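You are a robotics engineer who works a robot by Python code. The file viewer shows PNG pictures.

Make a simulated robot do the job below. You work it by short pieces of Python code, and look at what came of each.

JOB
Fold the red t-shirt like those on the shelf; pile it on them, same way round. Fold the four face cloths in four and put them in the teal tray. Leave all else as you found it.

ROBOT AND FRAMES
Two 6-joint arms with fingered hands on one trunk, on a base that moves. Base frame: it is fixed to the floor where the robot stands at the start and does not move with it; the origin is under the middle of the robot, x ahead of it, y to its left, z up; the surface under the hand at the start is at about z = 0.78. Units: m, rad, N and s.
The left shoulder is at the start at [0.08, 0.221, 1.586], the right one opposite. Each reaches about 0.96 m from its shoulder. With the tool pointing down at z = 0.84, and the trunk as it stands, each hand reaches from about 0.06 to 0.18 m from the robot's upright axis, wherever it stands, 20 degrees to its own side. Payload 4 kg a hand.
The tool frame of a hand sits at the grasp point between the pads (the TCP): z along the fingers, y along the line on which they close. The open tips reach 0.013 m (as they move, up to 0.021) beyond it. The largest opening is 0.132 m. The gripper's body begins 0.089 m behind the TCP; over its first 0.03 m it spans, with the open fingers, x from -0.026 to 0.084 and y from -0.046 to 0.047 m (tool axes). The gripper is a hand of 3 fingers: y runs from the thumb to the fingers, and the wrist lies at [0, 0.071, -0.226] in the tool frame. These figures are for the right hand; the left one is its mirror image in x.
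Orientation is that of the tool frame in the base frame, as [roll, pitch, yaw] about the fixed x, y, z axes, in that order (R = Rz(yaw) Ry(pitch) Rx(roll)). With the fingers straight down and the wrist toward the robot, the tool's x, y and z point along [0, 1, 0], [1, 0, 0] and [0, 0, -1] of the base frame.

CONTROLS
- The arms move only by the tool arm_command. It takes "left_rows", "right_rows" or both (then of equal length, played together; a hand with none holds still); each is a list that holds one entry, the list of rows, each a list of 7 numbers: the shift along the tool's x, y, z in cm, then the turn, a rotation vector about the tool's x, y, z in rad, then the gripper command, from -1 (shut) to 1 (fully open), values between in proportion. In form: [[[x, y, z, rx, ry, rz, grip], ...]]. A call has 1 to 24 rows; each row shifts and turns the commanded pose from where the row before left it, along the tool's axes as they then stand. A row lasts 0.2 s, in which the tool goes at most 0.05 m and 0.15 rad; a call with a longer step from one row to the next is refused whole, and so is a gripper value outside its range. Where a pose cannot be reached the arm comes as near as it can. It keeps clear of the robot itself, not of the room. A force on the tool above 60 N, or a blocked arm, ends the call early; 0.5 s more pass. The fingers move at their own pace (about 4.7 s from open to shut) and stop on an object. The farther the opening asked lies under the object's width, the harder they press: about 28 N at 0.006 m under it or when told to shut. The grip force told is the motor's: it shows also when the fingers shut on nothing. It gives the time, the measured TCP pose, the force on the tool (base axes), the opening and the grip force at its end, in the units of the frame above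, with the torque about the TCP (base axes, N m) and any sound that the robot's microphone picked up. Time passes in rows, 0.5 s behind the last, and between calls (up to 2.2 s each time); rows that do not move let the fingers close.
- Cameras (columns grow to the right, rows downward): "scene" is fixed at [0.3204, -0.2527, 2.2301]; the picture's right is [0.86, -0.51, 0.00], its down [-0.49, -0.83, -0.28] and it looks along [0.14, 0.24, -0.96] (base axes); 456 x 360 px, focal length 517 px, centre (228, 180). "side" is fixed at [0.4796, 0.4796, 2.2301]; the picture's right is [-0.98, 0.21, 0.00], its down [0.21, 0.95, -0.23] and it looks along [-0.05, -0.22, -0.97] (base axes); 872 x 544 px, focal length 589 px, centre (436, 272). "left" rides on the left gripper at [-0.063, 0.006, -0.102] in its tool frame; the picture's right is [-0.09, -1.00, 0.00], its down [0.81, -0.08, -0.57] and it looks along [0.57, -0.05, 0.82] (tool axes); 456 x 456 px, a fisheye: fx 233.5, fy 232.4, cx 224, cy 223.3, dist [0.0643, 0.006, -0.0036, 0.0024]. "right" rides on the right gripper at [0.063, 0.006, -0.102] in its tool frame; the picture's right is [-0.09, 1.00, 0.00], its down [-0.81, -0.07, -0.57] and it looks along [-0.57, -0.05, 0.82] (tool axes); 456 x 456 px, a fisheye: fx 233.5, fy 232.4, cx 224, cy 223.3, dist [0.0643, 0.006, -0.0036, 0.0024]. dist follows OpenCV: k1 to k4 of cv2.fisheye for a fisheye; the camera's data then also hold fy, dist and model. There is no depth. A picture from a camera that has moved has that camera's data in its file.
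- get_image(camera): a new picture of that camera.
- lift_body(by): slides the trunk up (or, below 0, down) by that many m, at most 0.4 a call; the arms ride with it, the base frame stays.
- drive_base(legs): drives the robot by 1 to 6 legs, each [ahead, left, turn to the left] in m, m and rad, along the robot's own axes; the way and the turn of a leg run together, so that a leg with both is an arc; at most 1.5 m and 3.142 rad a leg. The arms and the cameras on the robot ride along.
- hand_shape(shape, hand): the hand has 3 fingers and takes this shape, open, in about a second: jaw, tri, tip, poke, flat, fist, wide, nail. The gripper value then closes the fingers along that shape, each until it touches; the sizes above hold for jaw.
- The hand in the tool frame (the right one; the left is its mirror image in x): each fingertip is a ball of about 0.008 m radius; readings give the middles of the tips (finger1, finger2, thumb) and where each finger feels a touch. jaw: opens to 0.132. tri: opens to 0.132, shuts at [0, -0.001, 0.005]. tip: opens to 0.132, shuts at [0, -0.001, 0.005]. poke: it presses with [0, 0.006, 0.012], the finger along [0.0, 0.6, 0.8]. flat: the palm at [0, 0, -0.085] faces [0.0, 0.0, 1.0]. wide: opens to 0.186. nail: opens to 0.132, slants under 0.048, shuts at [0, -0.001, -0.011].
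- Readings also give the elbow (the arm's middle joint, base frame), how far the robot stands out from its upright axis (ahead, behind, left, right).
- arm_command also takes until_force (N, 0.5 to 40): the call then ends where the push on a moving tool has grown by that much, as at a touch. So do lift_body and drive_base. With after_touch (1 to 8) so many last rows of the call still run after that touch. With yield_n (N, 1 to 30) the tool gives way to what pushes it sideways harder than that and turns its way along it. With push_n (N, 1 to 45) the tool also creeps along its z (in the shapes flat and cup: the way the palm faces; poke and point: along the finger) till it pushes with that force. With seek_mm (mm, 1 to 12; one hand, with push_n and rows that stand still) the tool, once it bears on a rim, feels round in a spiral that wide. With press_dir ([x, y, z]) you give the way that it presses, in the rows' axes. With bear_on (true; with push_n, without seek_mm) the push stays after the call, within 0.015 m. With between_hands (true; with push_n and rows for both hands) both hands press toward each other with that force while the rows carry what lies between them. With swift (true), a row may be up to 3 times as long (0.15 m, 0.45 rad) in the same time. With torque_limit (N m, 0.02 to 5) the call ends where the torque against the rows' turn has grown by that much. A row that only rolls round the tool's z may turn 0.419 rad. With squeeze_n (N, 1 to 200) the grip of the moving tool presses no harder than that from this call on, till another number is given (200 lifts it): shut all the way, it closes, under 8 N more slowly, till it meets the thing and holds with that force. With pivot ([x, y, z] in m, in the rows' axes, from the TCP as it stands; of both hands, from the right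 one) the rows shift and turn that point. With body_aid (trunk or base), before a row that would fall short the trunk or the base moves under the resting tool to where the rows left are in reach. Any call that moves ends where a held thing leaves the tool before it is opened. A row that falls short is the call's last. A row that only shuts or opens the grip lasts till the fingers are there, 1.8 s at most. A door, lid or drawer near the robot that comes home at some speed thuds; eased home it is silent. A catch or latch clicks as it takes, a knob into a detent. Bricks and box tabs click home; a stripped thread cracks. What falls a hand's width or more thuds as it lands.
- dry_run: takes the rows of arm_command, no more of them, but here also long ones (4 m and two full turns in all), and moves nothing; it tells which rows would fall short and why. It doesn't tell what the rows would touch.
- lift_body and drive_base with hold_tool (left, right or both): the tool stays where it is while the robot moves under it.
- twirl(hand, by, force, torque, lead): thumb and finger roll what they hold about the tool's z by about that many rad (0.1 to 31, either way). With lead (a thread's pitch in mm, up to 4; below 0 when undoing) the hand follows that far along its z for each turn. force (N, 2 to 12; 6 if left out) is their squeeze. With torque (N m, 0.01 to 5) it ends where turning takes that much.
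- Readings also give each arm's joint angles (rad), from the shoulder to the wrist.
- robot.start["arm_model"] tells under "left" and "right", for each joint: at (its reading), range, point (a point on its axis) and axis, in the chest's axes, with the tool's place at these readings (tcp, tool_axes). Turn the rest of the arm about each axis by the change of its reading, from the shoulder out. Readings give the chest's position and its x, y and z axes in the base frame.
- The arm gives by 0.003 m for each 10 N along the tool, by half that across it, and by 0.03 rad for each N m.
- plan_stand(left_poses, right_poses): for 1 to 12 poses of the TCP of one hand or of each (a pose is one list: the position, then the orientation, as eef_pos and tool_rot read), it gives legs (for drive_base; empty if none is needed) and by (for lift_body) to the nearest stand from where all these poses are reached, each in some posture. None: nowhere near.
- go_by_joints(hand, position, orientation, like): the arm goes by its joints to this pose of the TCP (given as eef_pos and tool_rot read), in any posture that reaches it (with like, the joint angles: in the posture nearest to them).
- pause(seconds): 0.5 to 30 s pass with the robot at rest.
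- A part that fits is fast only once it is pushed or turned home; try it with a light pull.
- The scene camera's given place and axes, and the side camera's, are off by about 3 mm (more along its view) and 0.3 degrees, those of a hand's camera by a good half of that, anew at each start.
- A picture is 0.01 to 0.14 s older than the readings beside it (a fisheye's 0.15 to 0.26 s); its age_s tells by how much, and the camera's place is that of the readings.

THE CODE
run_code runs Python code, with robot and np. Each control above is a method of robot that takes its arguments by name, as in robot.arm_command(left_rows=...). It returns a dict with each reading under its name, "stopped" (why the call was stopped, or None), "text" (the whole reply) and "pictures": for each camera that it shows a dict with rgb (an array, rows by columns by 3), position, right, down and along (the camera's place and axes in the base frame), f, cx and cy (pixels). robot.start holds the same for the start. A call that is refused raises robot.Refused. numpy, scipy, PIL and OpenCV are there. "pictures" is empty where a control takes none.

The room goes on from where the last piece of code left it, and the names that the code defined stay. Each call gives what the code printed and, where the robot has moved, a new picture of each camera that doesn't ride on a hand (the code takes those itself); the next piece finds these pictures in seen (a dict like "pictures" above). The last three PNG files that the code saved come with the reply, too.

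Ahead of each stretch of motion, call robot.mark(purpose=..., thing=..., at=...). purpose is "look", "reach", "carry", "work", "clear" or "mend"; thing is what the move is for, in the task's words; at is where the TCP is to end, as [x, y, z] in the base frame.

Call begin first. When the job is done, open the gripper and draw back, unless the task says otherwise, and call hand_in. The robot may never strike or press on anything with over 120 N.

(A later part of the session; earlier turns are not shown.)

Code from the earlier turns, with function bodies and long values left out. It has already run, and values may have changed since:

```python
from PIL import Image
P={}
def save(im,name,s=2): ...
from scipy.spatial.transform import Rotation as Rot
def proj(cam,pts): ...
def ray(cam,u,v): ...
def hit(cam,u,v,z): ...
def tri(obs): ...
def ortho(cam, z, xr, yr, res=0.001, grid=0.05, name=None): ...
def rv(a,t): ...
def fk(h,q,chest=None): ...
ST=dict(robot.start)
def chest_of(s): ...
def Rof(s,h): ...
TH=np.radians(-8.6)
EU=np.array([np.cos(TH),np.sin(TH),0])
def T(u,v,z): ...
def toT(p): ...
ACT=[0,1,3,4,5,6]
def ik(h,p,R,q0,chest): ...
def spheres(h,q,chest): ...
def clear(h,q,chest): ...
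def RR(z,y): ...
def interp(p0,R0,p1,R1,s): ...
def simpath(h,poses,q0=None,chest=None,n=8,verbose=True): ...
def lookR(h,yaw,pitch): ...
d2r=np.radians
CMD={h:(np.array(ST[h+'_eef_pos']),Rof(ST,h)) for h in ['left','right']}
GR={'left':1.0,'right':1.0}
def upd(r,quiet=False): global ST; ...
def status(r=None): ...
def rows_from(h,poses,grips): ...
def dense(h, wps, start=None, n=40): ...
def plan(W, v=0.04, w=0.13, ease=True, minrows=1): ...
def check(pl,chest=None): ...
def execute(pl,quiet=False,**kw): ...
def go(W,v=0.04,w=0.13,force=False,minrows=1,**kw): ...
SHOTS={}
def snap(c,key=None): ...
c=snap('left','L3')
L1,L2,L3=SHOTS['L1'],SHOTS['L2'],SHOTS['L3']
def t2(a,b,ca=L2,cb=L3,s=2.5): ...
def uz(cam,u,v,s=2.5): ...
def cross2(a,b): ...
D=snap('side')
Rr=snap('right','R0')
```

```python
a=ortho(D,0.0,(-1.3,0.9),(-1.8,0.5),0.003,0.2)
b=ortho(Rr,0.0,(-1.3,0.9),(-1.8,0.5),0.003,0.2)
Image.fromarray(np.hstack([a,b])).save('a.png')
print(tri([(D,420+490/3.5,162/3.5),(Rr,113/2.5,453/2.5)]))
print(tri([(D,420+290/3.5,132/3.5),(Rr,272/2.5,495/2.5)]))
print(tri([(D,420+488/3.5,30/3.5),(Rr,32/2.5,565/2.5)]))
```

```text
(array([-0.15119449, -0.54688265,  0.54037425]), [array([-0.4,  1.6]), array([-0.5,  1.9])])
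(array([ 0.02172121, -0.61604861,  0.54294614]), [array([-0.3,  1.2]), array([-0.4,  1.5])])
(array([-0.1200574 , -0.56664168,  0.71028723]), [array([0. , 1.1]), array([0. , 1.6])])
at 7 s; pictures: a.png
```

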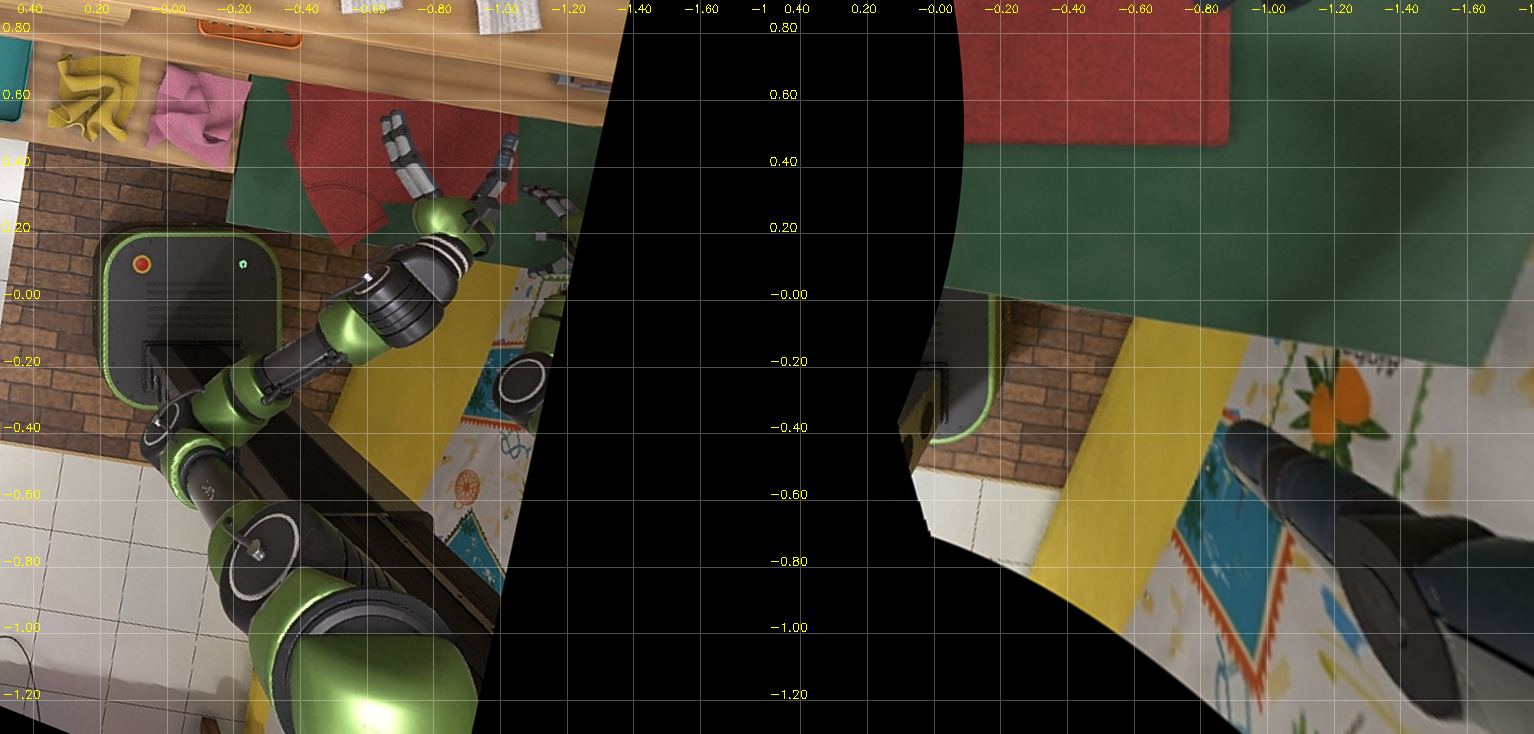

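```python
BOXES={'shelf1':([0.547,-2,1.141],[1.2,2,1.163]),'shelf2':([0.547,-2,1.478],[1.2,2,1.505]),'shelf3':([0.547,-2,1.81],[1.2,2,1.85]),
       'table':([0.305,-0.66,0.0],[1.2,0.10,0.78]),'table2':([0.40,0.10,0.0],[1.2,0.77,0.78]),'back':([0.885,-2,0],[1.3,2,2.5]),
       'tray':([0.425,0.53,0.0],[0.80,0.735,0.84])}
WN=np.array([0.40,1,0]); WN/=np.linalg.norm(WN); WP=np.array([0,-0.595,0])
def clear(h,q,chest):
    best=(9,None,None)
    for c,r,n in spheres(h,q,chest):
        ct=toT(c)
        for k,(lo,hi) in BOXES.items():
            d=np.linalg.norm(np.maximum(0,np.maximum(np.array(lo)-ct,ct-np.array(hi))))-r
            if d<best[0]: best=(round(float(d),3),n,k)
        d=(c-WP)@WN-r
        if d<best[0]: best=(round(float(d),3),n,'wall')
    return best
def chestat(x,y,hd,z): return np.array([x,y,z]),rv([0,0,1],hd)
def down(ang,tilt=0,roll=0):
    # tool y along heading ang (deg), z down; tilt about tool y, roll about tool x (deg)
    a=d2r(ang); R=RR([0,0,-1],[np.cos(a),np.sin(a),0])
    return R@rv([0,1,0],d2r(tilt))@rv([1,0,0],d2r(roll))
def allik(h,p,R,chest):
    sols=[]; sg=1 if h=='left' else -1
    for q4 in [-2,-0.7,0.7,2]:
      for q5 in [-1,1]:
        for q6 in [-2,0,2]:
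            q,e,m=ik(h,p,R,[0,0.3,0,1.3,q4,q5,q6],chest)
            if e<1e-3 and not any(np.abs(q-s[0]).max()<0.05 for s in sols): sols.append((q,m))
    return sols
import time
t0=time.time()
for z in [1.45,1.33]:
  ch=chestat(0.0,-0.16,TH,z)
  for h,pts in [('left',[(0.32,-0.2),(0.745,-0.2)]),('right',[(0.385,-0.49),(0.667,-0.49)])]:
    for p in pts:
      for ang in [0,180]:
        for q,m in allik(h,np.array([*p,0.80]),down(ang),ch):
            print(z,h,p,ang,np.round(q[ACT],2),'m %.2f'%m,clear(h,q,ch))
print(time.time()-t0)
```

```text
1.45 left (0.32, -0.2) 180 [-0.91 -0.25  1.78 -0.64 -1.22 -1.95] m 0.79 (0.09, 'palm', 'table')
1.45 left (0.32, -0.2) 180 [-0.91 -0.25  1.78  2.5   1.22  1.19] m 0.36 (0.09, 'palm', 'table')
1.45 right (0.385, -0.49) 180 [ 0.21 -0.24  1.77 -2.85  0.89 -0.47] m 0.02 (0.09, 'palm', 'table')
1.45 right (0.385, -0.49) 180 [ 0.21 -0.24  1.77  0.3  -0.89  2.67] m 0.33 (0.09, 'palm', 'table')
1.45 right (0.667, -0.49) 180 [ 0.03  0.62  0.64  0.22 -0.58  2.82] m 0.18 (0.028, 'fore', 'shelf1')
1.33 left (0.32, -0.2) 180 [-0.91 -0.24  2.12 -0.6  -1.51 -2.16] m 0.44 (0.09, 'palm', 'table')
1.33 left (0.32, -0.2) 180 [-0.91 -0.24  2.12  2.55  1.51  0.98] m 0.32 (0.09, 'palm', 'table')
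1.33 left (0.745, -0.2) 180 [-0.26  0.72  0.82 -0.33 -0.91 -2.61] m 0.39 (0.055, 'wrist', 'shelf1')
1.33 left (0.745, -0.2) 180 [-0.26  0.72  0.82  2.81  0.91  0.53] m 0.05 (0.055, 'wrist', 'shelf1')
1.33 right (0.385, -0.49) 180 [ 0.21 -0.23  2.11  0.24 -1.23  2.78] m 0.22 (0.09, 'palm', 'table')
1.33 right (0.667, -0.49) 180 [ 0.03  0.51  1.17  0.14 -1.    2.93] m 0.07 (0.055, 'wrist', 'shelf1')
7.402634620666504
at 7 s; pictures: none, as the robot has not moved
```

```python
def jplan(Q,v=0.042,w=0.14,G=None,chest=None):
    # Q: {hand:[q waypoints]}; joint-linear path as cartesian rows, with the model's offset blended out
    chest=chest or chest_of(ST); W={}
    for h,qs in Q.items():
        q0=np.array(ST[h+'_joint angles']); p0,R0,_=fk(h,q0,chest); dp=CMD[h][0]-p0; dR=CMD[h][1]@R0.T
        allq=[q0]+[np.array(q) for q in qs]; n=len(qs); wl=[]; M=24
        for s in np.linspace(0,1,M+1)[1:]:
            i=min(int(s*n),n-1); q=allq[i]+(allq[i+1]-allq[i])*(s*n-i); p,R,_=fk(h,q,chest)
            g=None if not G or h not in G else GR[h]+(G[h]-GR[h])*s
            wl.append((p+dp*(1-s),Rot.from_rotvec(Rot.from_matrix(dR).as_rotvec()*(1-s)).as_matrix()@R,g))
        W[h]=wl
    return plan(W,v,w)
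def g_of(width): return 2*width/0.132-1
ch=chest_of(ST)
ql,e,m=ik('left',np.array([0.34,-0.17,0.93]),down(180),[-0.9,0,0,1.5,-0.6,-1.1,-2],ch); print(ql,e,m)
qr,e,m=ik('right',np.array([0.385,-0.47,0.90]),down(172),[0.6,0,0,1.5,0,-0.9,2.2],ch); print(qr,e,m)
pl=jplan({'left':[ql],'right':[qr]},G={'left':g_of(0.04),'right':g_of(0.04)}); print(check(pl))
for h in pl:
    print(np.round([toT(p) for p,R in pl[h][0]][::2],3))
# after trunk drop and drive with the tools held
for chx in [chestat(0.002,0,0,1.33),chestat(*T(0.012,-0.16,0)[:2],TH,1.33)]:
  for h,q,p,R in [('left',ql,[0.34,-0.17,0.93],down(180)),('right',qr,[0.385,-0.47,0.90],down(172))]:
    q2,e,m=ik(h,np.array(p),R,q,chx); print(h,np.round(q2[ACT],2),round(e,4),round(m,2),clear(h,q2,chx),np.round(fk(h,q2,chx)[2][3],2))
```

```text
[-1.11927126  0.15969011  0.          1.3266529  -0.66361267 -1.21989624
 -1.87248933] 2.858193474701624e-08 0.7482287447482519
[ 0.79479705 -0.09506641  0.          1.52921302  0.51650564 -0.91594222
  2.2767747 ] 2.5148499179455185e-14 0.7251952996109612
check left 33 rows err 0.0000 marg 0.25 jump 0.11 (0.099, 'palm', 'shelf1') [-1.12  0.16  1.33 -0.66 -1.22 -1.87]
check right 33 rows err 0.0000 marg 0.05 jump 0.10 (0.039, 'wrist', 'shelf1') [ 0.79 -0.1   1.53  0.52 -0.92  2.28]
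True
[[ 4.980e-01  1.000e-03  1.298e+00]
 [ 5.090e-01 -1.100e-02  1.292e+00]
 [ 5.160e-01 -3.000e-02  1.284e+00]
 [ 5.190e-01 -5.300e-02  1.274e+00]
 [ 5.190e-01 -7.900e-02  1.260e+00]
 [ 5.140e-01 -1.070e-01  1.241e+00]
 [ 5.060e-01 -1.340e-01  1.218e+00]
 [ 4.940e-01 -1.580e-01  1.189e+00]
 [ 4.800e-01 -1.780e-01  1.157e+00]
 [ 4.630e-01 -1.930e-01  1.122e+00]
 [ 4.450e-01 -2.000e-01  1.085e+00]
 [ 4.260e-01 -2.000e-01  1.049e+00]
 [ 4.080e-01 -1.930e-01  1.015e+00]
 [ 3.920e-01 -1.790e-01  9.840e-01]
 [ 3.780e-01 -1.600e-01  9.590e-01]
 [ 3.670e-01 -1.360e-01  9.400e-01]
 [ 3.620e-01 -1.170e-01  9.300e-01]]
[[ 0.385 -0.403  0.897]
 [ 0.401 -0.417  0.893]
 [ 0.415 -0.431  0.892]
 [ 0.426 -0.443  0.892]
 [ 0.433 -0.455  0.895]
 [ 0.437 -0.465  0.897]
 [ 0.438 -0.473  0.9  ]
 [ 0.437 -0.478  0.902]
 [ 0.434 -0.481  0.902]
 [ 0.431 -0.48   0.902]
 [ 0.427 -0.476  0.9  ]
 [ 0.425 -0.469  0.898]
 [ 0.425 -0.459  0.896]
 [ 0.427 -0.447  0.895]
 [ 0.433 -0.433  0.895]
 [ 0.442 -0.418  0.897]
 [ 0.451 -0.407  0.9  ]]
left [-1.12  0.28  1.94 -0.64 -1.81 -2.31] 0.0 0.2 (0.168, 'palm', 'shelf1') [0.14 0.1  0.98]
right [ 0.8  -0.    2.2   0.4  -1.61  2.62] 0.0 0.37 (0.095, 'palm', 'shelf1') [ 0.11 -0.25  0.96]
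left [-0.76 -0.1   2.41 -0.55 -1.8  -2.5 ] 0.0 0.15 (0.168, 'palm', 'shelf1') [0.1  0.05 0.95]
right [ 0.13 -0.12  2.32  0.11 -1.51  3.  ] 0.012 0.0 (0.097, 'wrist', 'shelf1') [ 0.02 -0.39  0.95]
at 7 s; pictures: none, as the robot has not moved
```

```python
_sph0=spheres
def spheres(h,q,chest,width=None):
    S_=_sph0(h,q,chest); t,R,p=fk(h,q,chest)
    w=(width if width is not None else WID.get(h,0.132))/2+0.009
    for sy in(-1,1):
        S_.append((t+R@[0,sy*w,0.004],0.016,'tip')); S_.append((t+R@[0,sy*(0.5*w+0.028),-0.045],0.022,'fing'))
    return S_
WID={'left':0.132,'right':0.132}
def clear(h,q,chest):
    best=(9,None,None)
    for c,r,n in spheres(h,q,chest):
        ct=toT(c)
        for k,(lo,hi) in BOXES.items():
            if n in('tip','fing') and k in('table','table2','tray'): continue
            d=np.linalg.norm(np.maximum(0,np.maximum(np.array(lo)-ct,ct-np.array(hi))))-r
            if d<best[0]: best=(round(float(d),3),n,k)
        d=(c-WP)@WN-r
        if d<best[0]: best=(round(float(d),3),n,'wall')
    return best
qr,e,m=ik('right',np.array([0.385,-0.47,0.90]),down(160),qr,ch)
pl=jplan({'left':[ql],'right':[qr]},G={'left':g_of(0.04),'right':g_of(0.04)})
N=len(pl['left'][0])
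for h,amp in [('left',0.06),('right',0.03)]:
    pl[h]=([(p-EU*amp*np.sin(np.pi*((i+1)/N)**0.8),R) for i,(p,R) in enumerate(pl[h][0])],pl[h][1])
ok=check(pl)
for h in pl:
    rows=rows_from(h,*pl[h]); a=np.array(rows); print(h,np.linalg.norm(a[:,:3],axis=1).max(),np.linalg.norm(a[:,3:6],axis=1).max())
r=robot.dry_run(left_rows=[rows_from('left',*pl['left'])[:24]],right_rows=[rows_from('right',*pl['right'])[:24]]); print(r['text'])
```

```text
check left 33 rows err 0.0000 marg 0.23 jump 0.11 (0.075, 'tip', 'shelf1') [-1.12  0.16  1.33 -0.66 -1.22 -1.87]
check right 33 rows err 0.0000 marg 0.05 jump 0.10 (0.045, 'wrist', 'shelf1') [ 0.76 -0.11  1.55  0.36 -0.81  2.57]
left 2.0194287012138536 0.13779434501098567
right 1.2886889870265186 0.12466133702451418
every row is in reach
left fingertips at the last pose, as now bent (base frame): [[0.282, -0.289, 1.053], [0.298, -0.299, 1.068], [0.399, -0.214, 0.997]]
right fingertips at the last pose, as now bent (base frame): [[0.264, -0.565, 0.936], [0.251, -0.546, 0.929], [0.376, -0.496, 0.866]]
at 7 s; pictures: scene, side
```

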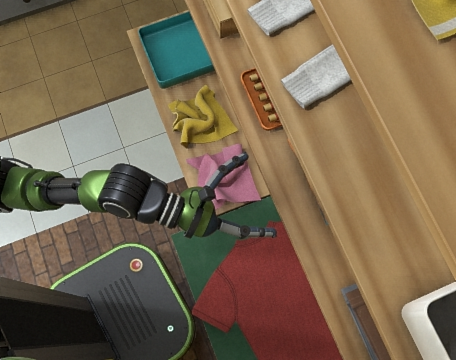

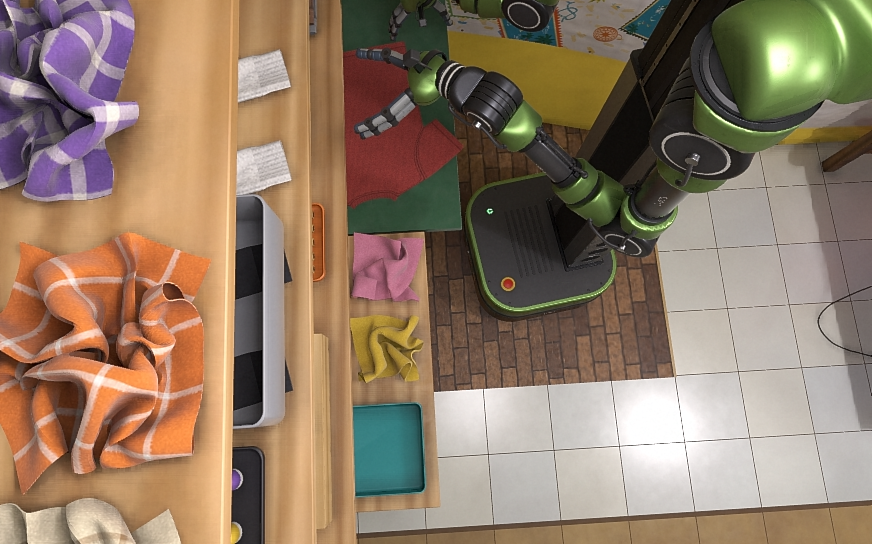

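```python
robot.mark(purpose='reach',thing='red t-shirt, near sleeve and hem corner',at=[0.34,-0.17,0.93])
r=execute(pl)
print(ST['left_fingertips'],ST['right_fingertips'],ST['left_joint angles'],ST['right_joint angles'])
if not r['stopped']:
    r=robot.lift_body(by=-0.245,hold_tool='both'); upd(r)
    print(r['text'])
cl=snap('left','L4'); cr=snap('right','R4')
save(np.hstack([cl['rgb'],cr['rgb']]),'a.png',1.8)
```

```text
t=15.8 stopped=None chest z 1.586
  left [ 0.3389 -0.1687  0.9318] T [ 0.36  -0.116  0.932] dcmd [-1.1  1.3  1.8] drot 0.005 F [-0.9, -0.5, 0.1] w 0.0407 gf 0.0 (0.17, 'palm', 'shelf1')
  right [ 0.3844 -0.4691  0.9015] T [ 0.45  -0.406  0.902] dcmd [-0.6  0.9  1.5] drot 0.003 F [-0.1, 0.1, 0.4] w 0.0407 gf 0.1 (0.096, 'wrist', 'shelf1')
[[-0.0117, 0.0285, 0.0056], [0.0129, 0.0277, 0.0053], [0.0001, -0.0289, 0.0047]] [[0.0115, 0.0278, 0.0049], [-0.0117, 0.026, 0.0056], [0.0002, -0.0287, 0.0045]] [-1.122, 0.148, 0.0, 1.349, -0.66, -1.229, -1.881] [0.756, -0.126, 0.0, 1.567, 0.356, -0.817, 2.576]
t=20.0 stopped=None chest z 1.342
  left [ 0.3389 -0.1692  0.9318] T [ 0.36  -0.117  0.932] dcmd [-1.1  0.8  1.8] drot 0.004 F [-0.5, -0.4, -0.3] w 0.0407 gf 0.1 (0.17, 'palm', 'shelf1')
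  right [ 0.3838 -0.469   0.9021] T [ 0.45  -0.406  0.902] dcmd [-1.2  1.   2.1] drot 0.000 F [0.3, -0.2, -0.1] w 0.041 gf 0.0 (0.096, 'wrist', 'shelf1')
time_s: 20.0
left_eef_pos: [0.3389, -0.1692, 0.9318]
left_tool_rot: [3.14, 0.0, -1.567]
left_force: [-0.5, -0.4, -0.3]
left_wrist_torque: [0.07, -0.1, -0.01]
left_gripper_width: 0.0407
left_grip_force: 0.1
left_shape: jaw
left_fingertips: [[-0.0117, 0.0285, 0.0056], [0.0129, 0.0277, 0.0053], [0.0001, -0.0289, 0.0047]]
left_joint angles: [-1.122, 0.257, 0.0, 1.939, -0.637, -1.798, -2.292]
left_elbow: [0.137, 0.102, 0.989]
right_eef_pos: [0.3838, -0.469, 0.9021]
right_tool_rot: [3.142, 0.0, -1.92]
right_force: [0.3, -0.2, -0.1]
right_wrist_torque: [0.04, 0.05, 0.0]
right_gripper_width: 0.041
right_grip_force: 0.0
right_shape: jaw
right_fingertips: [[0.0115, 0.0278, 0.0049], [-0.0115, 0.0275, 0.0052], [0.0002, -0.0287, 0.0045]]
right_joint angles: [0.756, -0.044, 0.0, 2.22, 0.257, -1.52, 2.81]
right_elbow: [0.096, -0.236, 0.965]
trunk travel left (down, up): [-0.594, 0.246]
robot x, y, heading: [0.002, 0.0014, -0.004]
stands out: [0.45, 0.29, 0.31, 0.55]
chest position: [0.0019, -0.0019, 1.3416]
chest axes: [[1.0, 0.0, -0.0014], [0.0, 1.0, 0.0014], [0.0014, -0.0014, 1.0]]
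at 20 s; pictures: scene, side, a.png
```

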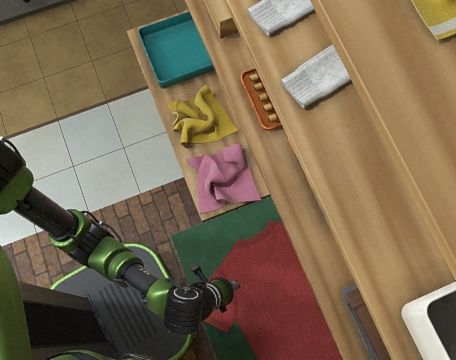

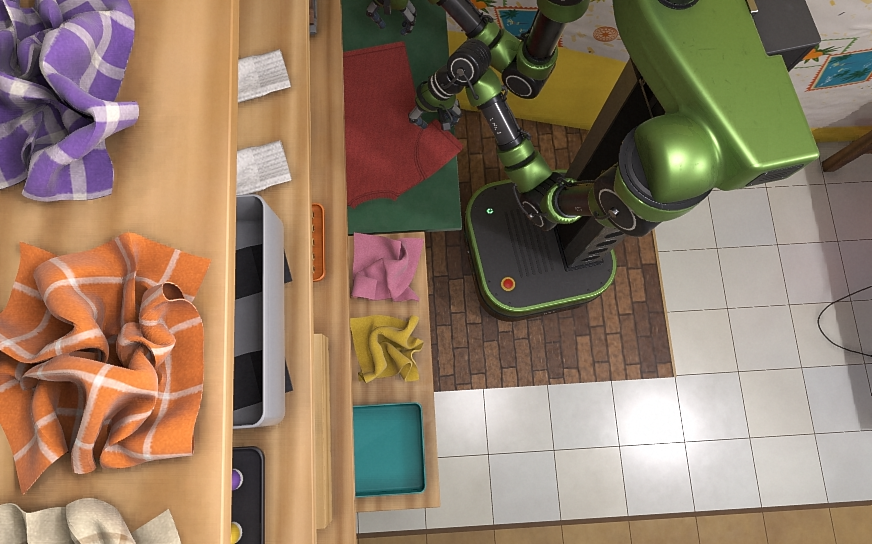

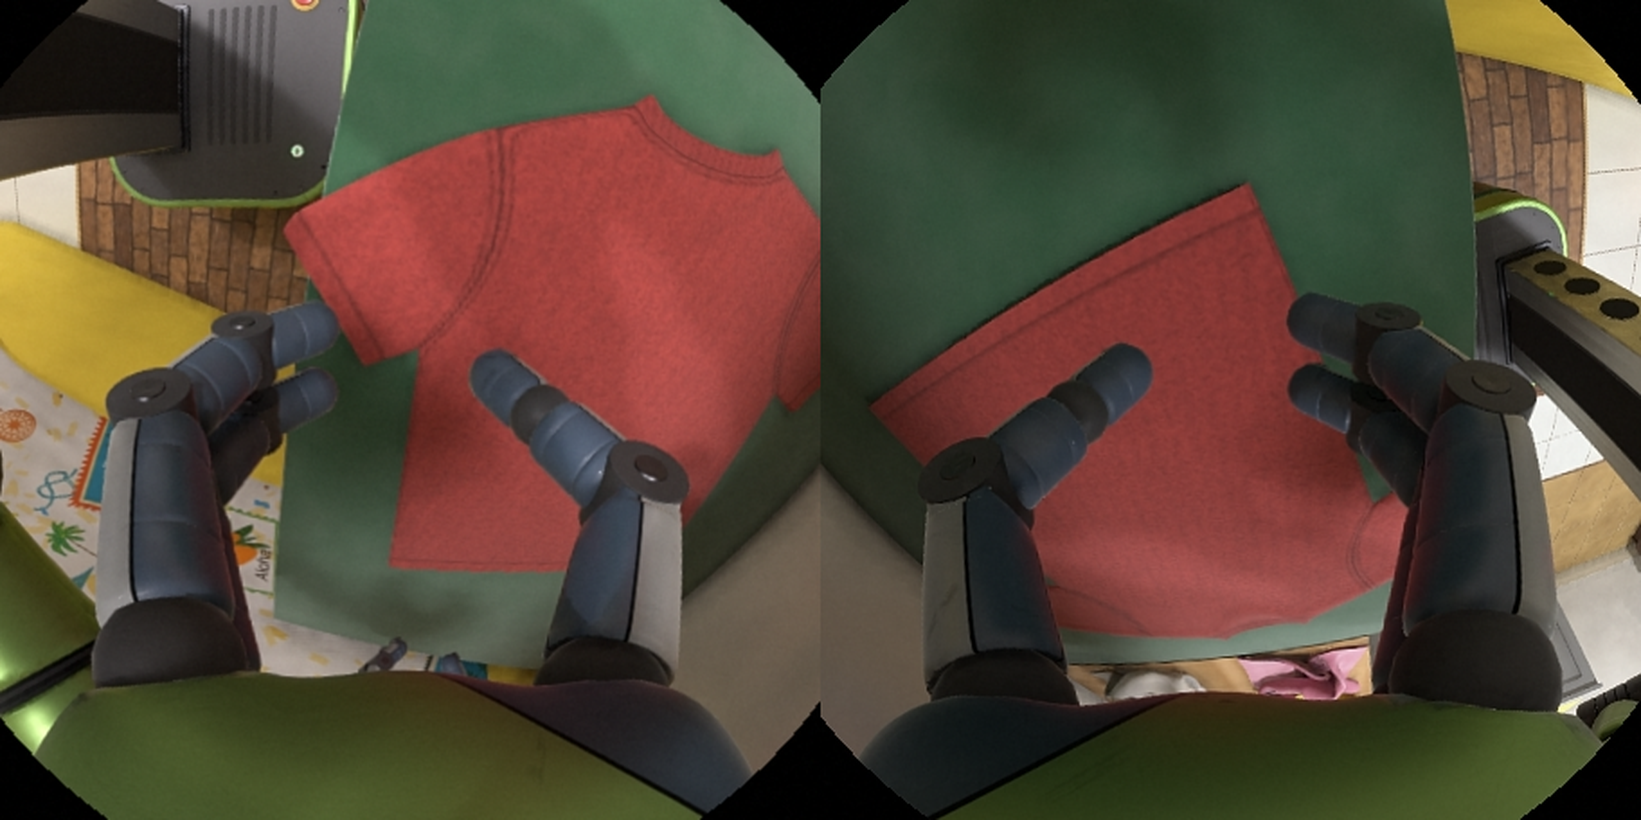

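```python
L4,R4=SHOTS['L4'],SHOTS['R4']
def px(u,v,s): return (u+.5)/s-.5,(v+.5)/s-.5
print('hem near',tri([(L4,*px(389,568,1.8)),(R4,*px(1249-820.8,183,1.8)),(P['right'],*px(665,463,2.5)),(L1,*px(1134,624,2.5))]))
print('hem far',tri([(R4,*px(870-820.8,407,1.8)),(L1,*px(1026,294,2.5))]))
print('neck near',tri([(L4,*px(653,95,1.8)),(P['left'],*px(168,319,2)),(L1,*px(611,516,2.5))]))
print('neck far',tri([(L4,*px(779,148,1.8)),(P['left'],*px(18,318,2)),(L1,*px(596,366,2.5))]))
print('sleeve tip',tri([(L4,*px(284,230,1.8)),(P['left'],*px(644,102,2))]))
print('sleeve B',hit(L4,*px(366,366,1.8),0.783),'armpit',hit(L4,*px(420,350,1.8),0.783))
for s in [0.5,1]:
  chx=chestat(*(s*T(0.012,-0.15,0))[:2],TH*s,1.342)
  for h in ['left','right']:
    q2,e,m=ik(h,*CMD[h],ST[h+'_joint angles'],chx); print(h,np.round(q2[ACT],2),round(e,4),round(m,2),clear(h,q2,chx))
for h,pts in [('right',[(0.385,-0.49,0.8,160),(0.385,-0.49,0.8,170),(0.44,-0.49,0.85,160),(0.667,-0.49,0.8,160),(0.62,-0.49,0.85,160)]),('left',[(0.32,-0.2,0.8,180),(0.44,-0.2,0.88,180),(0.745,-0.2,0.8,180),(0.745,-0.2,0.83,165),(0.6,-0.2,0.85,180)])]:
  for p in pts:
    q2,e,m=ik(h,np.array(p[:3]),down(p[3]),ST[h+'_joint angles'],chx); print(h,p,np.round(q2[ACT],2),round(e,4),round(m,2),clear(h,q2,chx))
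```

```text
hem near (array([ 0.3565072 , -0.50054493,  0.78510816]), [array([0.9, 0.3]), array([-0.8,  2.4]), array([1.3, 3.2]), array([-0.8,  2.3])])
hem far (array([ 0.69124929, -0.50441425,  0.782438  ]), [array([-2.1,  1.4]), array([-0.6,  1.4])])
neck near (array([ 0.47166082, -0.05230096,  0.78172148]), [array([ 0.2, -0.6]), array([-1.5, -1. ]), array([-0.3,  0.9])])
neck far (array([ 0.58007089, -0.05297014,  0.77894879]), [array([0.2, 0.2]), array([-2.2, -0.7]), array([-1. ,  1.5])])
sleeve tip (array([ 0.26734245, -0.16209775,  0.78815215]), [array([ 0.3, -0.6]), array([ 0.6, -0.7])])
sleeve B [ 0.32034739 -0.25495879  0.783     ] armpit [ 0.35608673 -0.23884911  0.783     ]
left [-0.97  0.08  2.16 -0.61 -1.8  -2.38] 0.0 0.21 (0.168, 'palm', 'shelf1')
right [ 0.44 -0.11  2.27  0.11 -1.47  3.  ] 0.0017 0.0 (0.095, 'wrist', 'shelf1')
left [-0.78 -0.11  2.37 -0.55 -1.77 -2.46] 0.0 0.19 (0.168, 'palm', 'shelf1')
right [ 0.24 -0.16  2.3   0.13 -1.43  3.  ] 0.0525 0.0 (0.108, 'wrist', 'shelf1')
right (0.385, -0.49, 0.8, 160) [ 0.26 -0.22  2.06  0.13 -1.14  3.  ] 0.0332 0.0 (0.088, 'palm', 'table')
right (0.385, -0.49, 0.8, 170) [ 0.19 -0.21  2.06  0.12 -1.16  2.97] 0.0 0.03 (0.09, 'palm', 'table')
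right (0.44, -0.49, 0.85, 160) [ 0.22 -0.05  2.04  0.12 -1.28  3.  ] 0.0495 0.0 (0.079, 'wrist', 'shelf1')
right (0.667, -0.49, 0.8, 160) [ 0.1   0.56  1.03  0.16 -0.89  3.  ] 0.0715 0.0 (0.058, 'tip', 'back')
right (0.62, -0.49, 0.85, 160) [ 0.12  0.41  1.43  0.13 -1.13  3.  ] 0.074 0.0 (0.013, 'wrist', 'shelf1')
left (0.32, -0.2, 0.8, 180) [-0.89 -0.21  2.06 -0.59 -1.47 -2.15] 0.0 0.51 (0.09, 'palm', 'table')
left (0.44, -0.2, 0.88, 180) [-0.61  0.05  2.04 -0.46 -1.55 -2.5 ] 0.0 0.46 (0.094, 'wrist', 'shelf1')
left (0.745, -0.2, 0.8, 180) [-0.27  0.8   0.63 -0.37 -0.82 -2.55] 0.0 0.45 (0.028, 'tip', 'back')
left (0.745, -0.2, 0.83, 165) [-0.24  0.75  0.82 -0.11 -0.88 -2.97] 0.0 0.03 (0.025, 'wrist', 'shelf1')
left (0.6, -0.2, 0.85, 180) [-0.39  0.35  1.54 -0.35 -1.29 -2.61] 0.0 0.39 (0.005, 'wrist', 'shelf1')
at 20 s; pictures: none, as the robot has not moved
```

```python
def sync(hs=('left','right'),rot=True):
    for h in hs: CMD[h]=(np.array(ST[h+'_eef_pos']),Rof(ST,h) if rot else CMD[h][1])
def tips(h):
    return np.array(ST[h+'_eef_pos'])+np.array(ST[h+'_fingertips'])@Rof(ST,h).T
def both(tag,s=1.8,name='a.png'):
    cl=snap('left','L'+tag); cr=snap('right','R'+tag); save(np.hstack([cl['rgb'],cr['rgb']]),name,s); return cl,cr
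def still(hs,n,**kw):
    r=robot.arm_command(**{h+'_rows':[[[0,0,0,0,0,0,GR[h]]]*n] for h in hs},**kw); upd(r,quiet=True); return r
WID={'left':0.04,'right':0.04}
sync()
robot.mark(purpose='reach',thing='red t-shirt, near sleeve and hem corner',at=[0.322,-0.188,0.796])
r=go({'left':[([0.322,-0.188,0.85],down(180),g_of(0.035)),([0.322,-0.188,0.806],down(180))],
      'right':[([0.375,-0.483,0.85],down(180),g_of(0.031)),([0.375,-0.483,0.806],down(180))]},v=0.03)
r=still(['left','right'],6,push_n=6); status(); print(r['text'])
print(tips('left'),tips('right'))
both('5');
```

```text
check left 6 rows err 0.0000 marg 0.24 jump 0.06 (0.096, 'palm', 'table') [-1.17  0.18  1.66 -0.63 -1.53 -2.04]
check right 6 rows err 0.0000 marg 0.26 jump 0.13 (0.096, 'palm', 'table') [ 0.86 -0.08  1.96  0.52 -1.4   2.32]
t=21.7 stopped=None chest z 1.342
  left [ 0.3224 -0.1881  0.8054] T [ 0.347 -0.138  0.805] dcmd [ 0.4 -0.1 -0.6] drot 0.006 F [-0.5, -0.1, -0.1] w 0.0346 gf 0.0 (0.096, 'palm', 'table')
  right [ 0.3754 -0.4835  0.8054] T [ 0.443 -0.422  0.805] dcmd [ 0.4 -0.5 -0.6] drot 0.004 F [0.6, -0.3, 0.7] w 0.0313 gf 0.1 (0.097, 'palm', 'table')
t=23.5 stopped=None chest z 1.342
  left [ 0.3226 -0.1881  0.7961] T [ 0.347 -0.138  0.796] dcmd [ 0.6 -0.1 -9.9] drot 0.006 F [-0.9, 1.4, 7.3] w 0.0353 gf 0.1 (0.087, 'palm', 'table')
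  right [ 0.3754 -0.4829  0.7942] T [ 0.443 -0.421  0.794] dcmd [  0.4   0.1 -11.8] drot 0.005 F [0.6, 0.5, 3.9] w 0.0313 gf 0.0 (0.086, 'palm', 'table')
time_s: 23.5
left_eef_pos: [0.3226, -0.1881, 0.7961]
left_tool_rot: [3.142, -0.002, -1.576]
left_force: [-0.9, 1.4, 7.3]
left_mean force: [-0.66, 0.5, 2.85]
left_wrist_torque: [0.09, 0.08, -0.01]
left_gripper_width: 0.0353
left_grip_force: 0.1
left_shape: jaw
left_fingertips: [[-0.0116, 0.0252, 0.0052], [0.0115, 0.0244, 0.0043], [-0.0006, -0.026, 0.0041]]
left_joint angles: [-1.173, 0.169, 0.0, 1.639, -0.634, -1.503, -2.03]
left_elbow: [0.119, 0.128, 0.979]
right_eef_pos: [0.3754, -0.4829, 0.7942]
right_tool_rot: [-3.138, 0.0, -1.567]
right_force: [0.6, 0.5, 3.9]
right_mean force: [0.41, 0.2, 1.11]
right_wrist_torque: [0.0, -0.01, 0.01]
right_gripper_width: 0.0313
right_grip_force: 0.0
right_shape: jaw
right_fingertips: [[0.0119, 0.0227, 0.0045], [-0.0116, 0.0227, 0.0053], [-0.0001, -0.0245, 0.0036]]
right_joint angles: [0.864, -0.089, 0.0, 1.932, 0.527, -1.372, 2.293]
right_elbow: [0.083, -0.224, 0.965]
left joints allow a turn about the tool's z of: [0.873, -0.873]
right joints allow a turn about the tool's z of: [0.524, -1.047]
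trunk travel left (down, up): [-0.594, 0.246]
robot x, y, heading: [0.002, 0.0014, -0.004]
stands out: [0.44, 0.29, 0.31, 0.57]
chest position: [0.0009, -0.0008, 1.3417]
chest axes: [[1.0, 0.0001, -0.0006], [-0.0001, 1.0, 0.0006], [0.0006, -0.0006, 1.0]]
[[ 0.29746277 -0.17637948  0.79086655]
 [ 0.2981422  -0.19948148  0.79181307]
 [ 0.3486044  -0.18764349  0.7920094 ]] [[ 0.35276165 -0.49488603  0.78961848]
 [ 0.35267531 -0.47138619  0.78881848]
 [ 0.39991222 -0.48270694  0.79068804]]
at 23 s; pictures: scene, side, a.png
```

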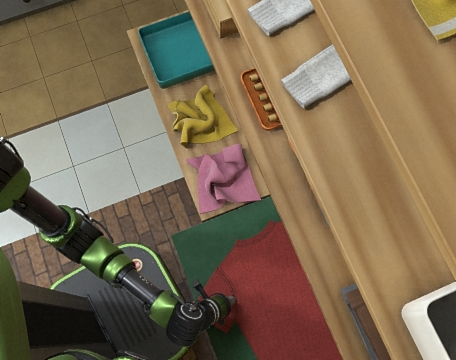

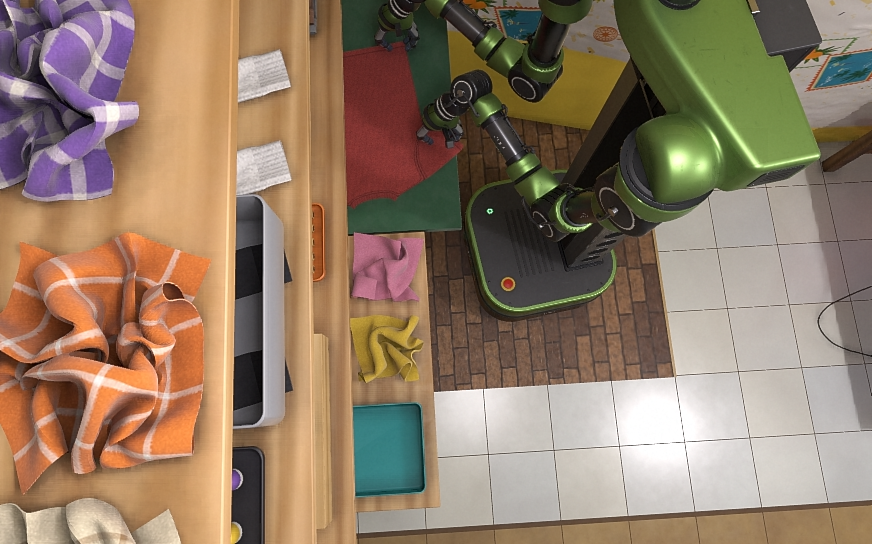

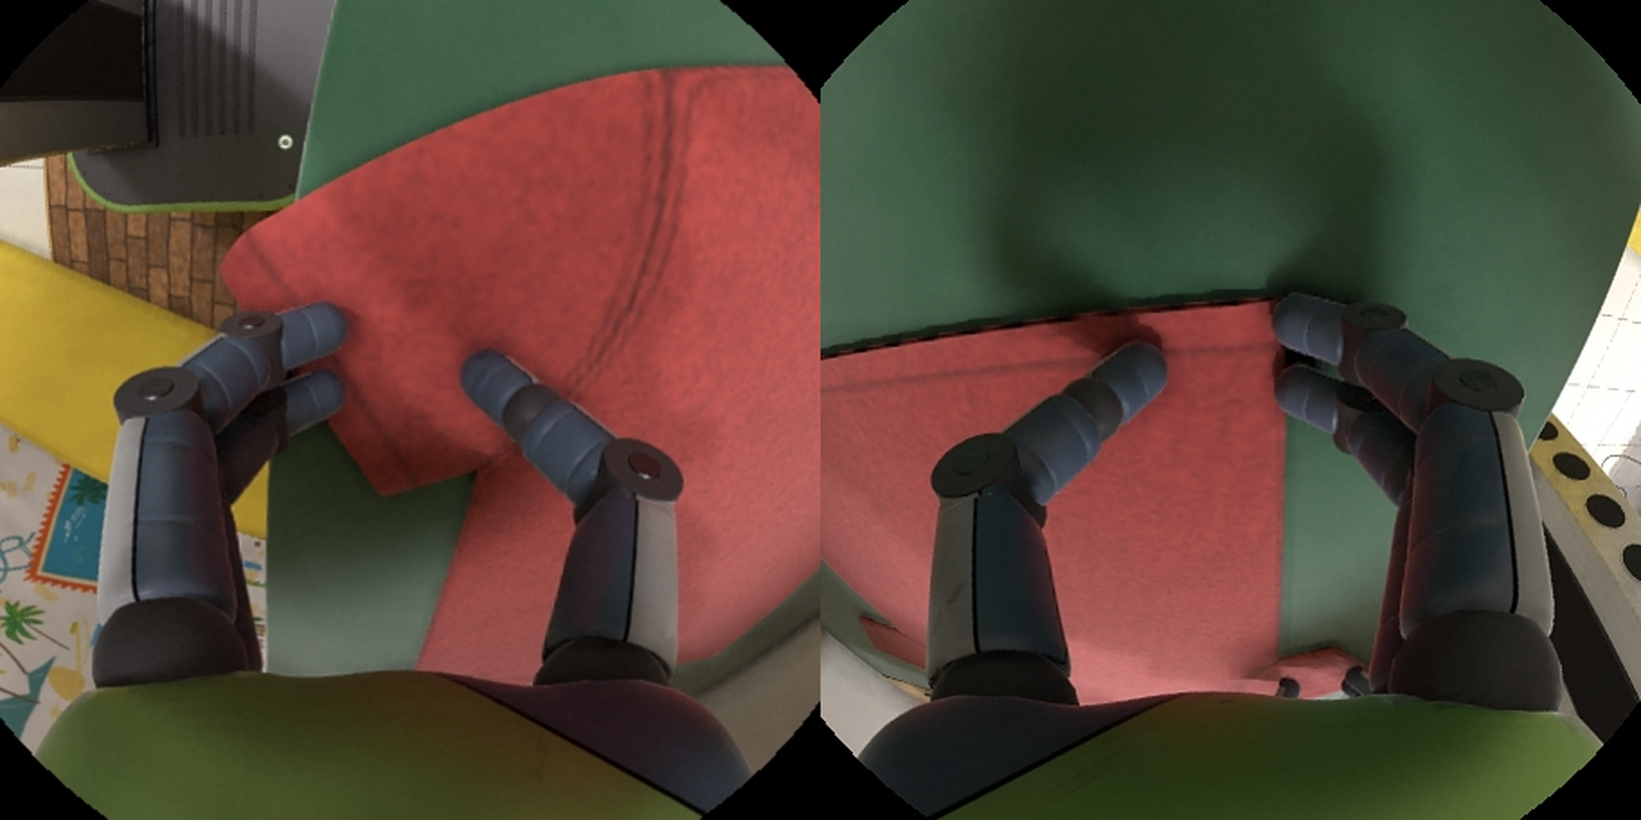

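```python
def pinch(spec,push=6,pre=2,post=3,step=0.004,**kw):
    # spec {hand: k}: k=-1 thumb stays, +1 fingers stay, 0 both move
    w0={h:(GR[h]+1)/2*0.132 for h in spec}; n=int(np.ceil(max(w0.values())/step)); args={}
    for h,k in spec.items():
        nh=max(1,int(np.floor(w0[h]/step+1e-6))); nh=min(nh,n)
        rows=[[0,0,0,0,0,0,GR[h]]]*(pre+n-nh)
        for i in range(nh):
            rows.append([0,k*100*(w0[h]-0.003)/2/nh,0,0,0,0,float(max(-1,g_of(w0[h]*(1-(i+1)/nh))))])
        rows+=[[0,0,0,0,0,0,-1]]*post
        args[h+'_rows']=[rows]
    if push: kw['push_n']=push
    r=robot.arm_command(**args,**kw); upd(r,quiet=True)
    for h in spec: GR[h]=-1.0; WID[h]=0.005
    sync(spec.keys(),rot=False); status(); return r
robot.mark(purpose='work',thing='red t-shirt, fold the near side in',at=[0.53,-0.188,0.81])
r=pinch({'left':-1,'right':-1}); print(r['text'])
both('6');
```

```text
t=26.5 stopped=None chest z 1.342
  left [ 0.337  -0.1884  0.7924] T [ 0.361 -0.136  0.792] dcmd [0. 0. 0.] drot 0.007 F [-3.6, 0.5, 5.5] w 0.005 gf 28.1 (0.084, 'palm', 'table')
  right [ 0.3881 -0.4833  0.7915] T [ 0.456 -0.42   0.792] dcmd [0. 0. 0.] drot 0.004 F [-3.4, 0.3, 6.8] w 0.0101 gf 28.0 (0.083, 'palm', 'table')
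time_s: 26.5
left_eef_pos: [0.337, -0.1884, 0.7924]
left_tool_rot: [-3.138, -0.002, -1.576]
left_force: [-3.6, 0.5, 5.5]
left_mean force: [-3.69, 0.19, 5.41]
left_wrist_torque: [-0.02, -0.09, -0.01]
left_gripper_width: 0.005
left_grip_force: 28.1
left_shape: jaw
left_fingertips: [[-0.0126, 0.0024, 0.0015], [0.0125, 0.0044, 0.002], [0.0003, 0.0004, -0.0018]]
left_joint angles: [-1.143, 0.185, 0.0, 1.607, -0.628, -1.471, -2.042]
left_elbow: [0.124, 0.124, 0.98]
right_eef_pos: [0.3881, -0.4833, 0.7915]
right_tool_rot: [3.142, 0.0, -1.567]
right_force: [-3.4, 0.3, 6.8]
right_mean force: [-3.25, 0.3, 6.9]
right_wrist_torque: [0.0, 0.02, 0.01]
right_gripper_width: 0.0101
right_grip_force: 28.0
right_shape: jaw
right_fingertips: [[0.0127, 0.0077, 0.0034], [-0.012, 0.009, 0.0034], [-0.0001, -0.0041, -0.0015]]
right_touch: [-, [-0.0123, 0.0063, 0.0122], -]
right_joint angles: [0.834, -0.065, 0.0, 1.899, 0.511, -1.354, 2.314]
right_elbow: [0.089, -0.231, 0.965]
left joints allow a turn about the tool's z of: [0.873, -0.873]
right joints allow a turn about the tool's z of: [0.524, -1.047]
trunk travel left (down, up): [-0.594, 0.246]
robot x, y, heading: [0.002, 0.0014, -0.004]
stands out: [0.44, 0.29, 0.32, 0.57]
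chest position: [-0.0002, -0.0008, 1.3417]
chest axes: [[1.0, 0.0, 0.0002], [0.0, 1.0, 0.0005], [-0.0002, -0.0005, 1.0]]
at 27 s; pictures: scene, side, a.png
```

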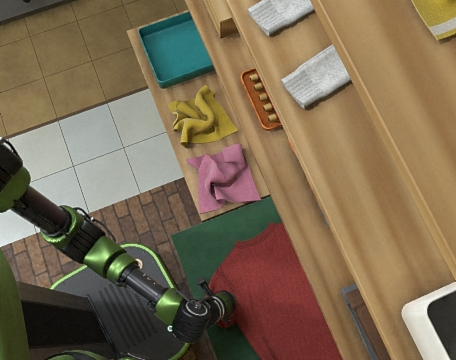

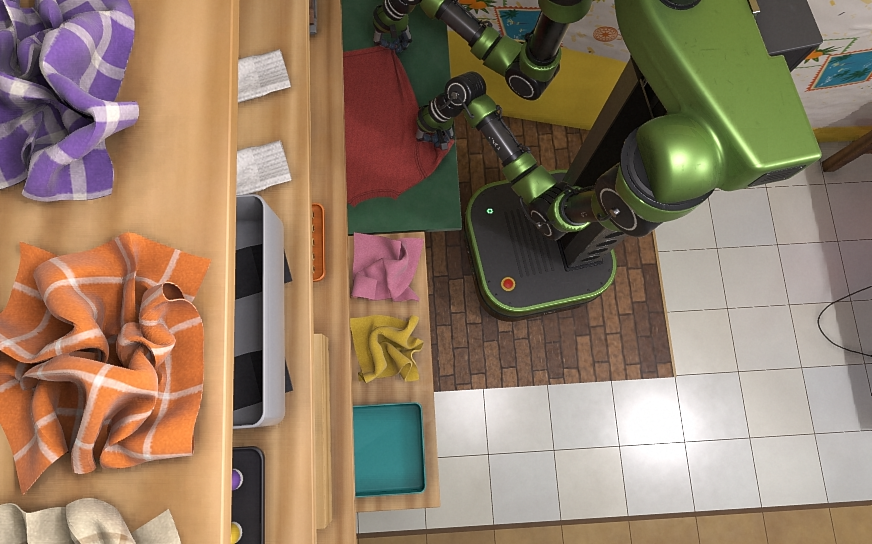

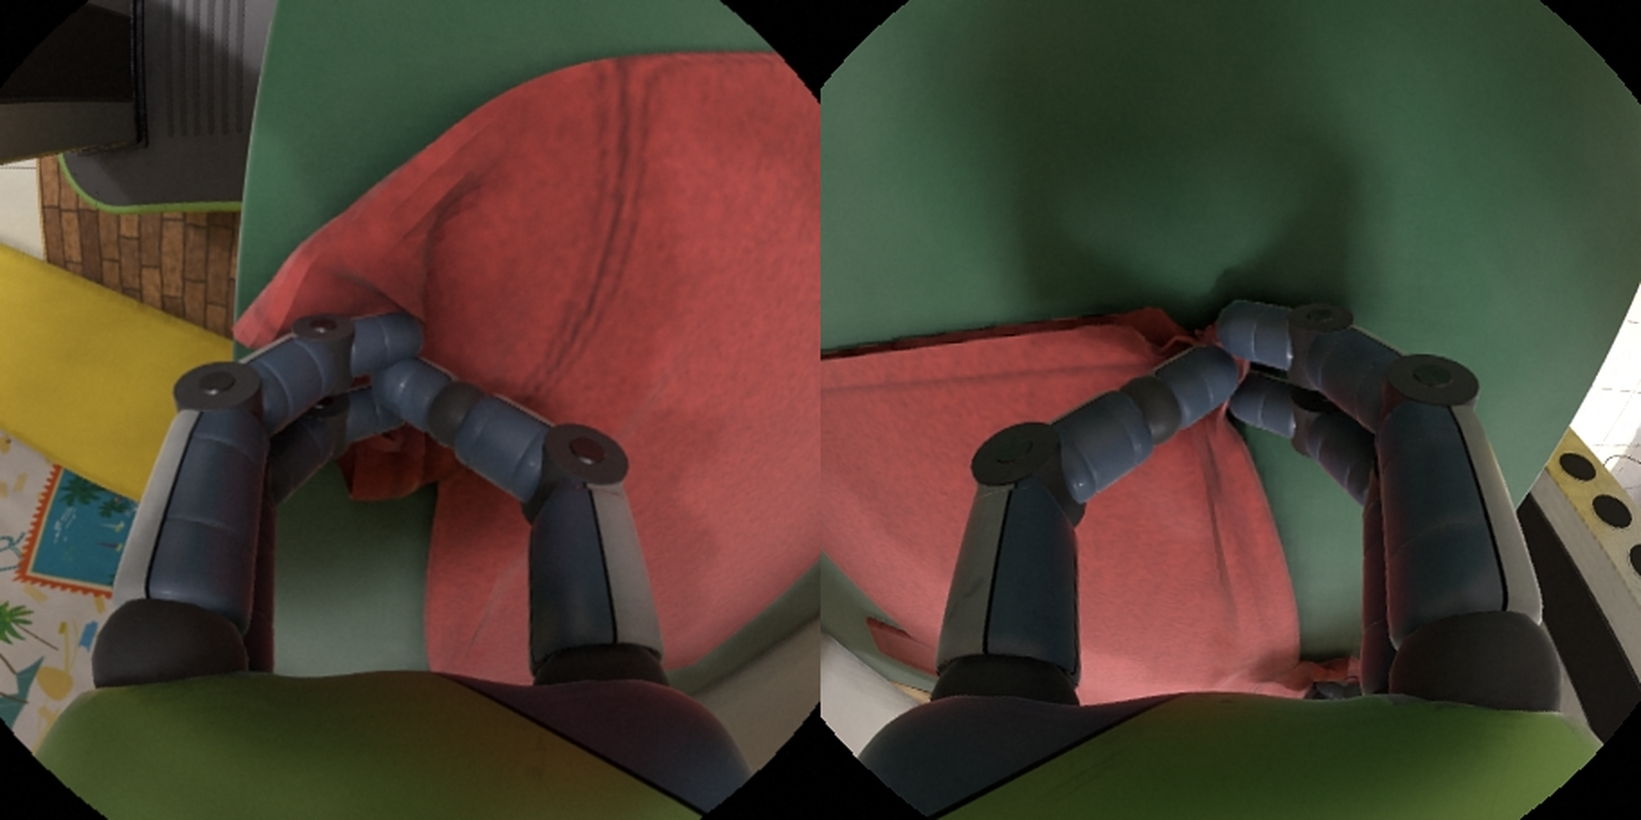

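```python
r=go({'left':[([0.345,-0.188,0.83],down(180))],'right':[([0.393,-0.483,0.818],down(180))]},v=0.012)
print(ST['left_fingertips'],ST['right_fingertips'])
both('7');
```

```text
check left 5 rows err 0.0000 marg 0.46 jump 0.02 (0.087, 'palm', 'table') [-1.12  0.22  1.67 -0.62 -1.55 -2.11]
check right 5 rows err 0.0000 marg 0.60 jump 0.02 (0.085, 'palm', 'table') [ 0.82 -0.04  1.94  0.5  -1.41  2.37]
t=28.2 stopped=None chest z 1.342
  left [ 0.3461 -0.1875  0.827 ] T [ 0.37  -0.134  0.827] dcmd [ 1.1  0.5 -3. ] drot 0.006 F [-0.7, -0.4, -1.1] w 0.0011 gf 28.1 (0.118, 'palm', 'table')
  right [ 0.3936 -0.4825  0.8149] T [ 0.461 -0.418  0.815] dcmd [ 0.6  0.5 -3.1] drot 0.004 F [0.0, 0.3, -0.1] w 0.009 gf 28.1 (0.107, 'palm', 'table')
[[-0.0123, 0.0017, 0.0019], [0.0123, 0.0031, 0.0024], [0.0001, 0.001, -0.0022]] [[0.0119, 0.0065, 0.0029], [-0.012, 0.009, 0.0034], [-0.0001, -0.0041, -0.0015]]
at 28 s; pictures: scene, side, a.png
```

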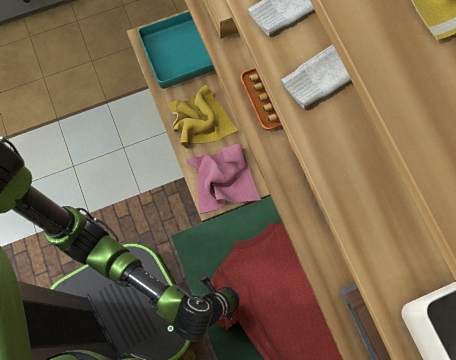

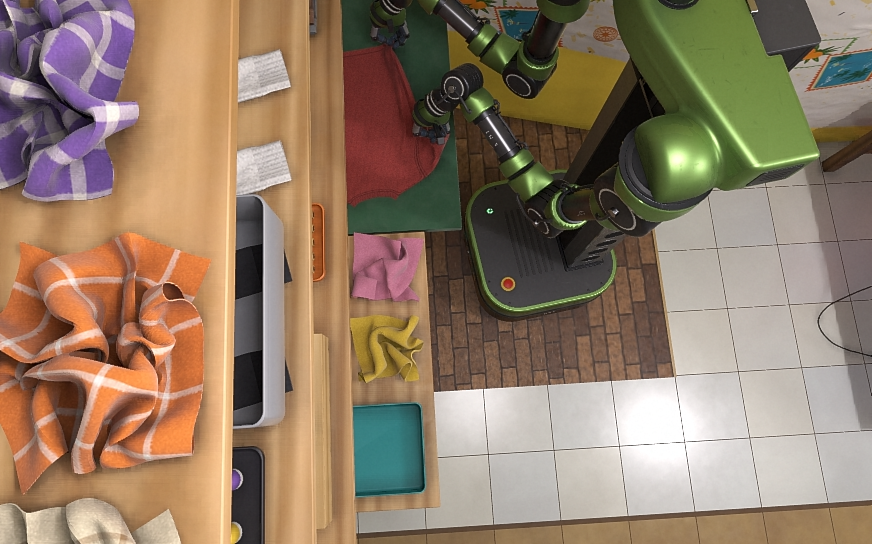

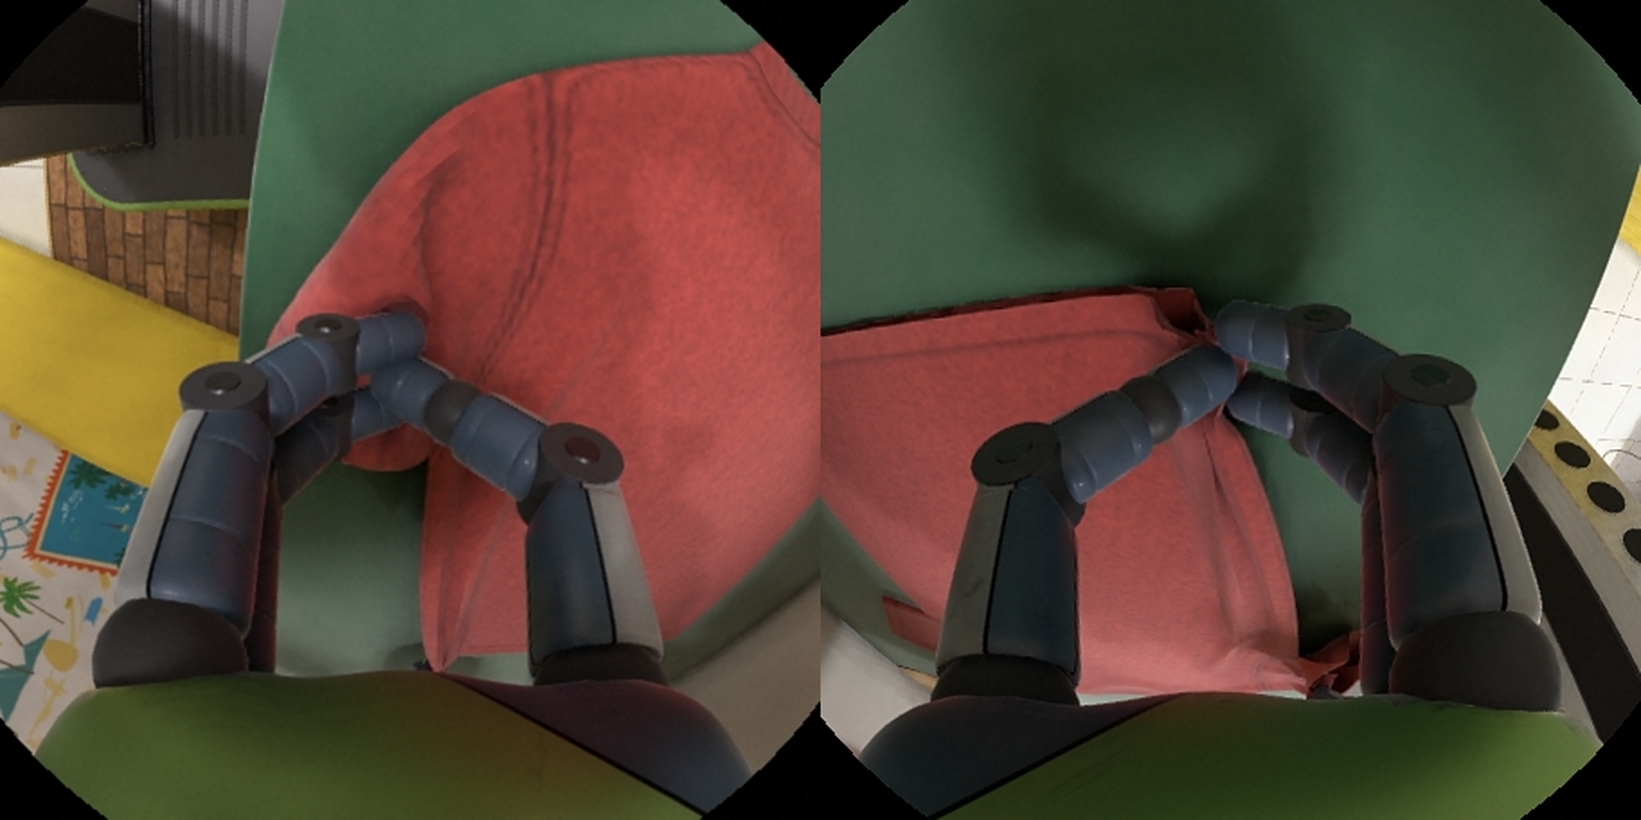

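```python
cl,cr=SHOTS['L7'],SHOTS['R7']
save(cl['rgb'][120:300,110:290],'a.png',5)
save(cr['rgb'][330:400,230:320],'b.png',10)
D=snap('side');S=snap('scene')
save(np.hstack([D['rgb'][70:210,360:480],S['rgb'][220:360,170:290]]),'c.png',6)
```

```text
at 28 s; pictures: a.png, b.png, c.png
```

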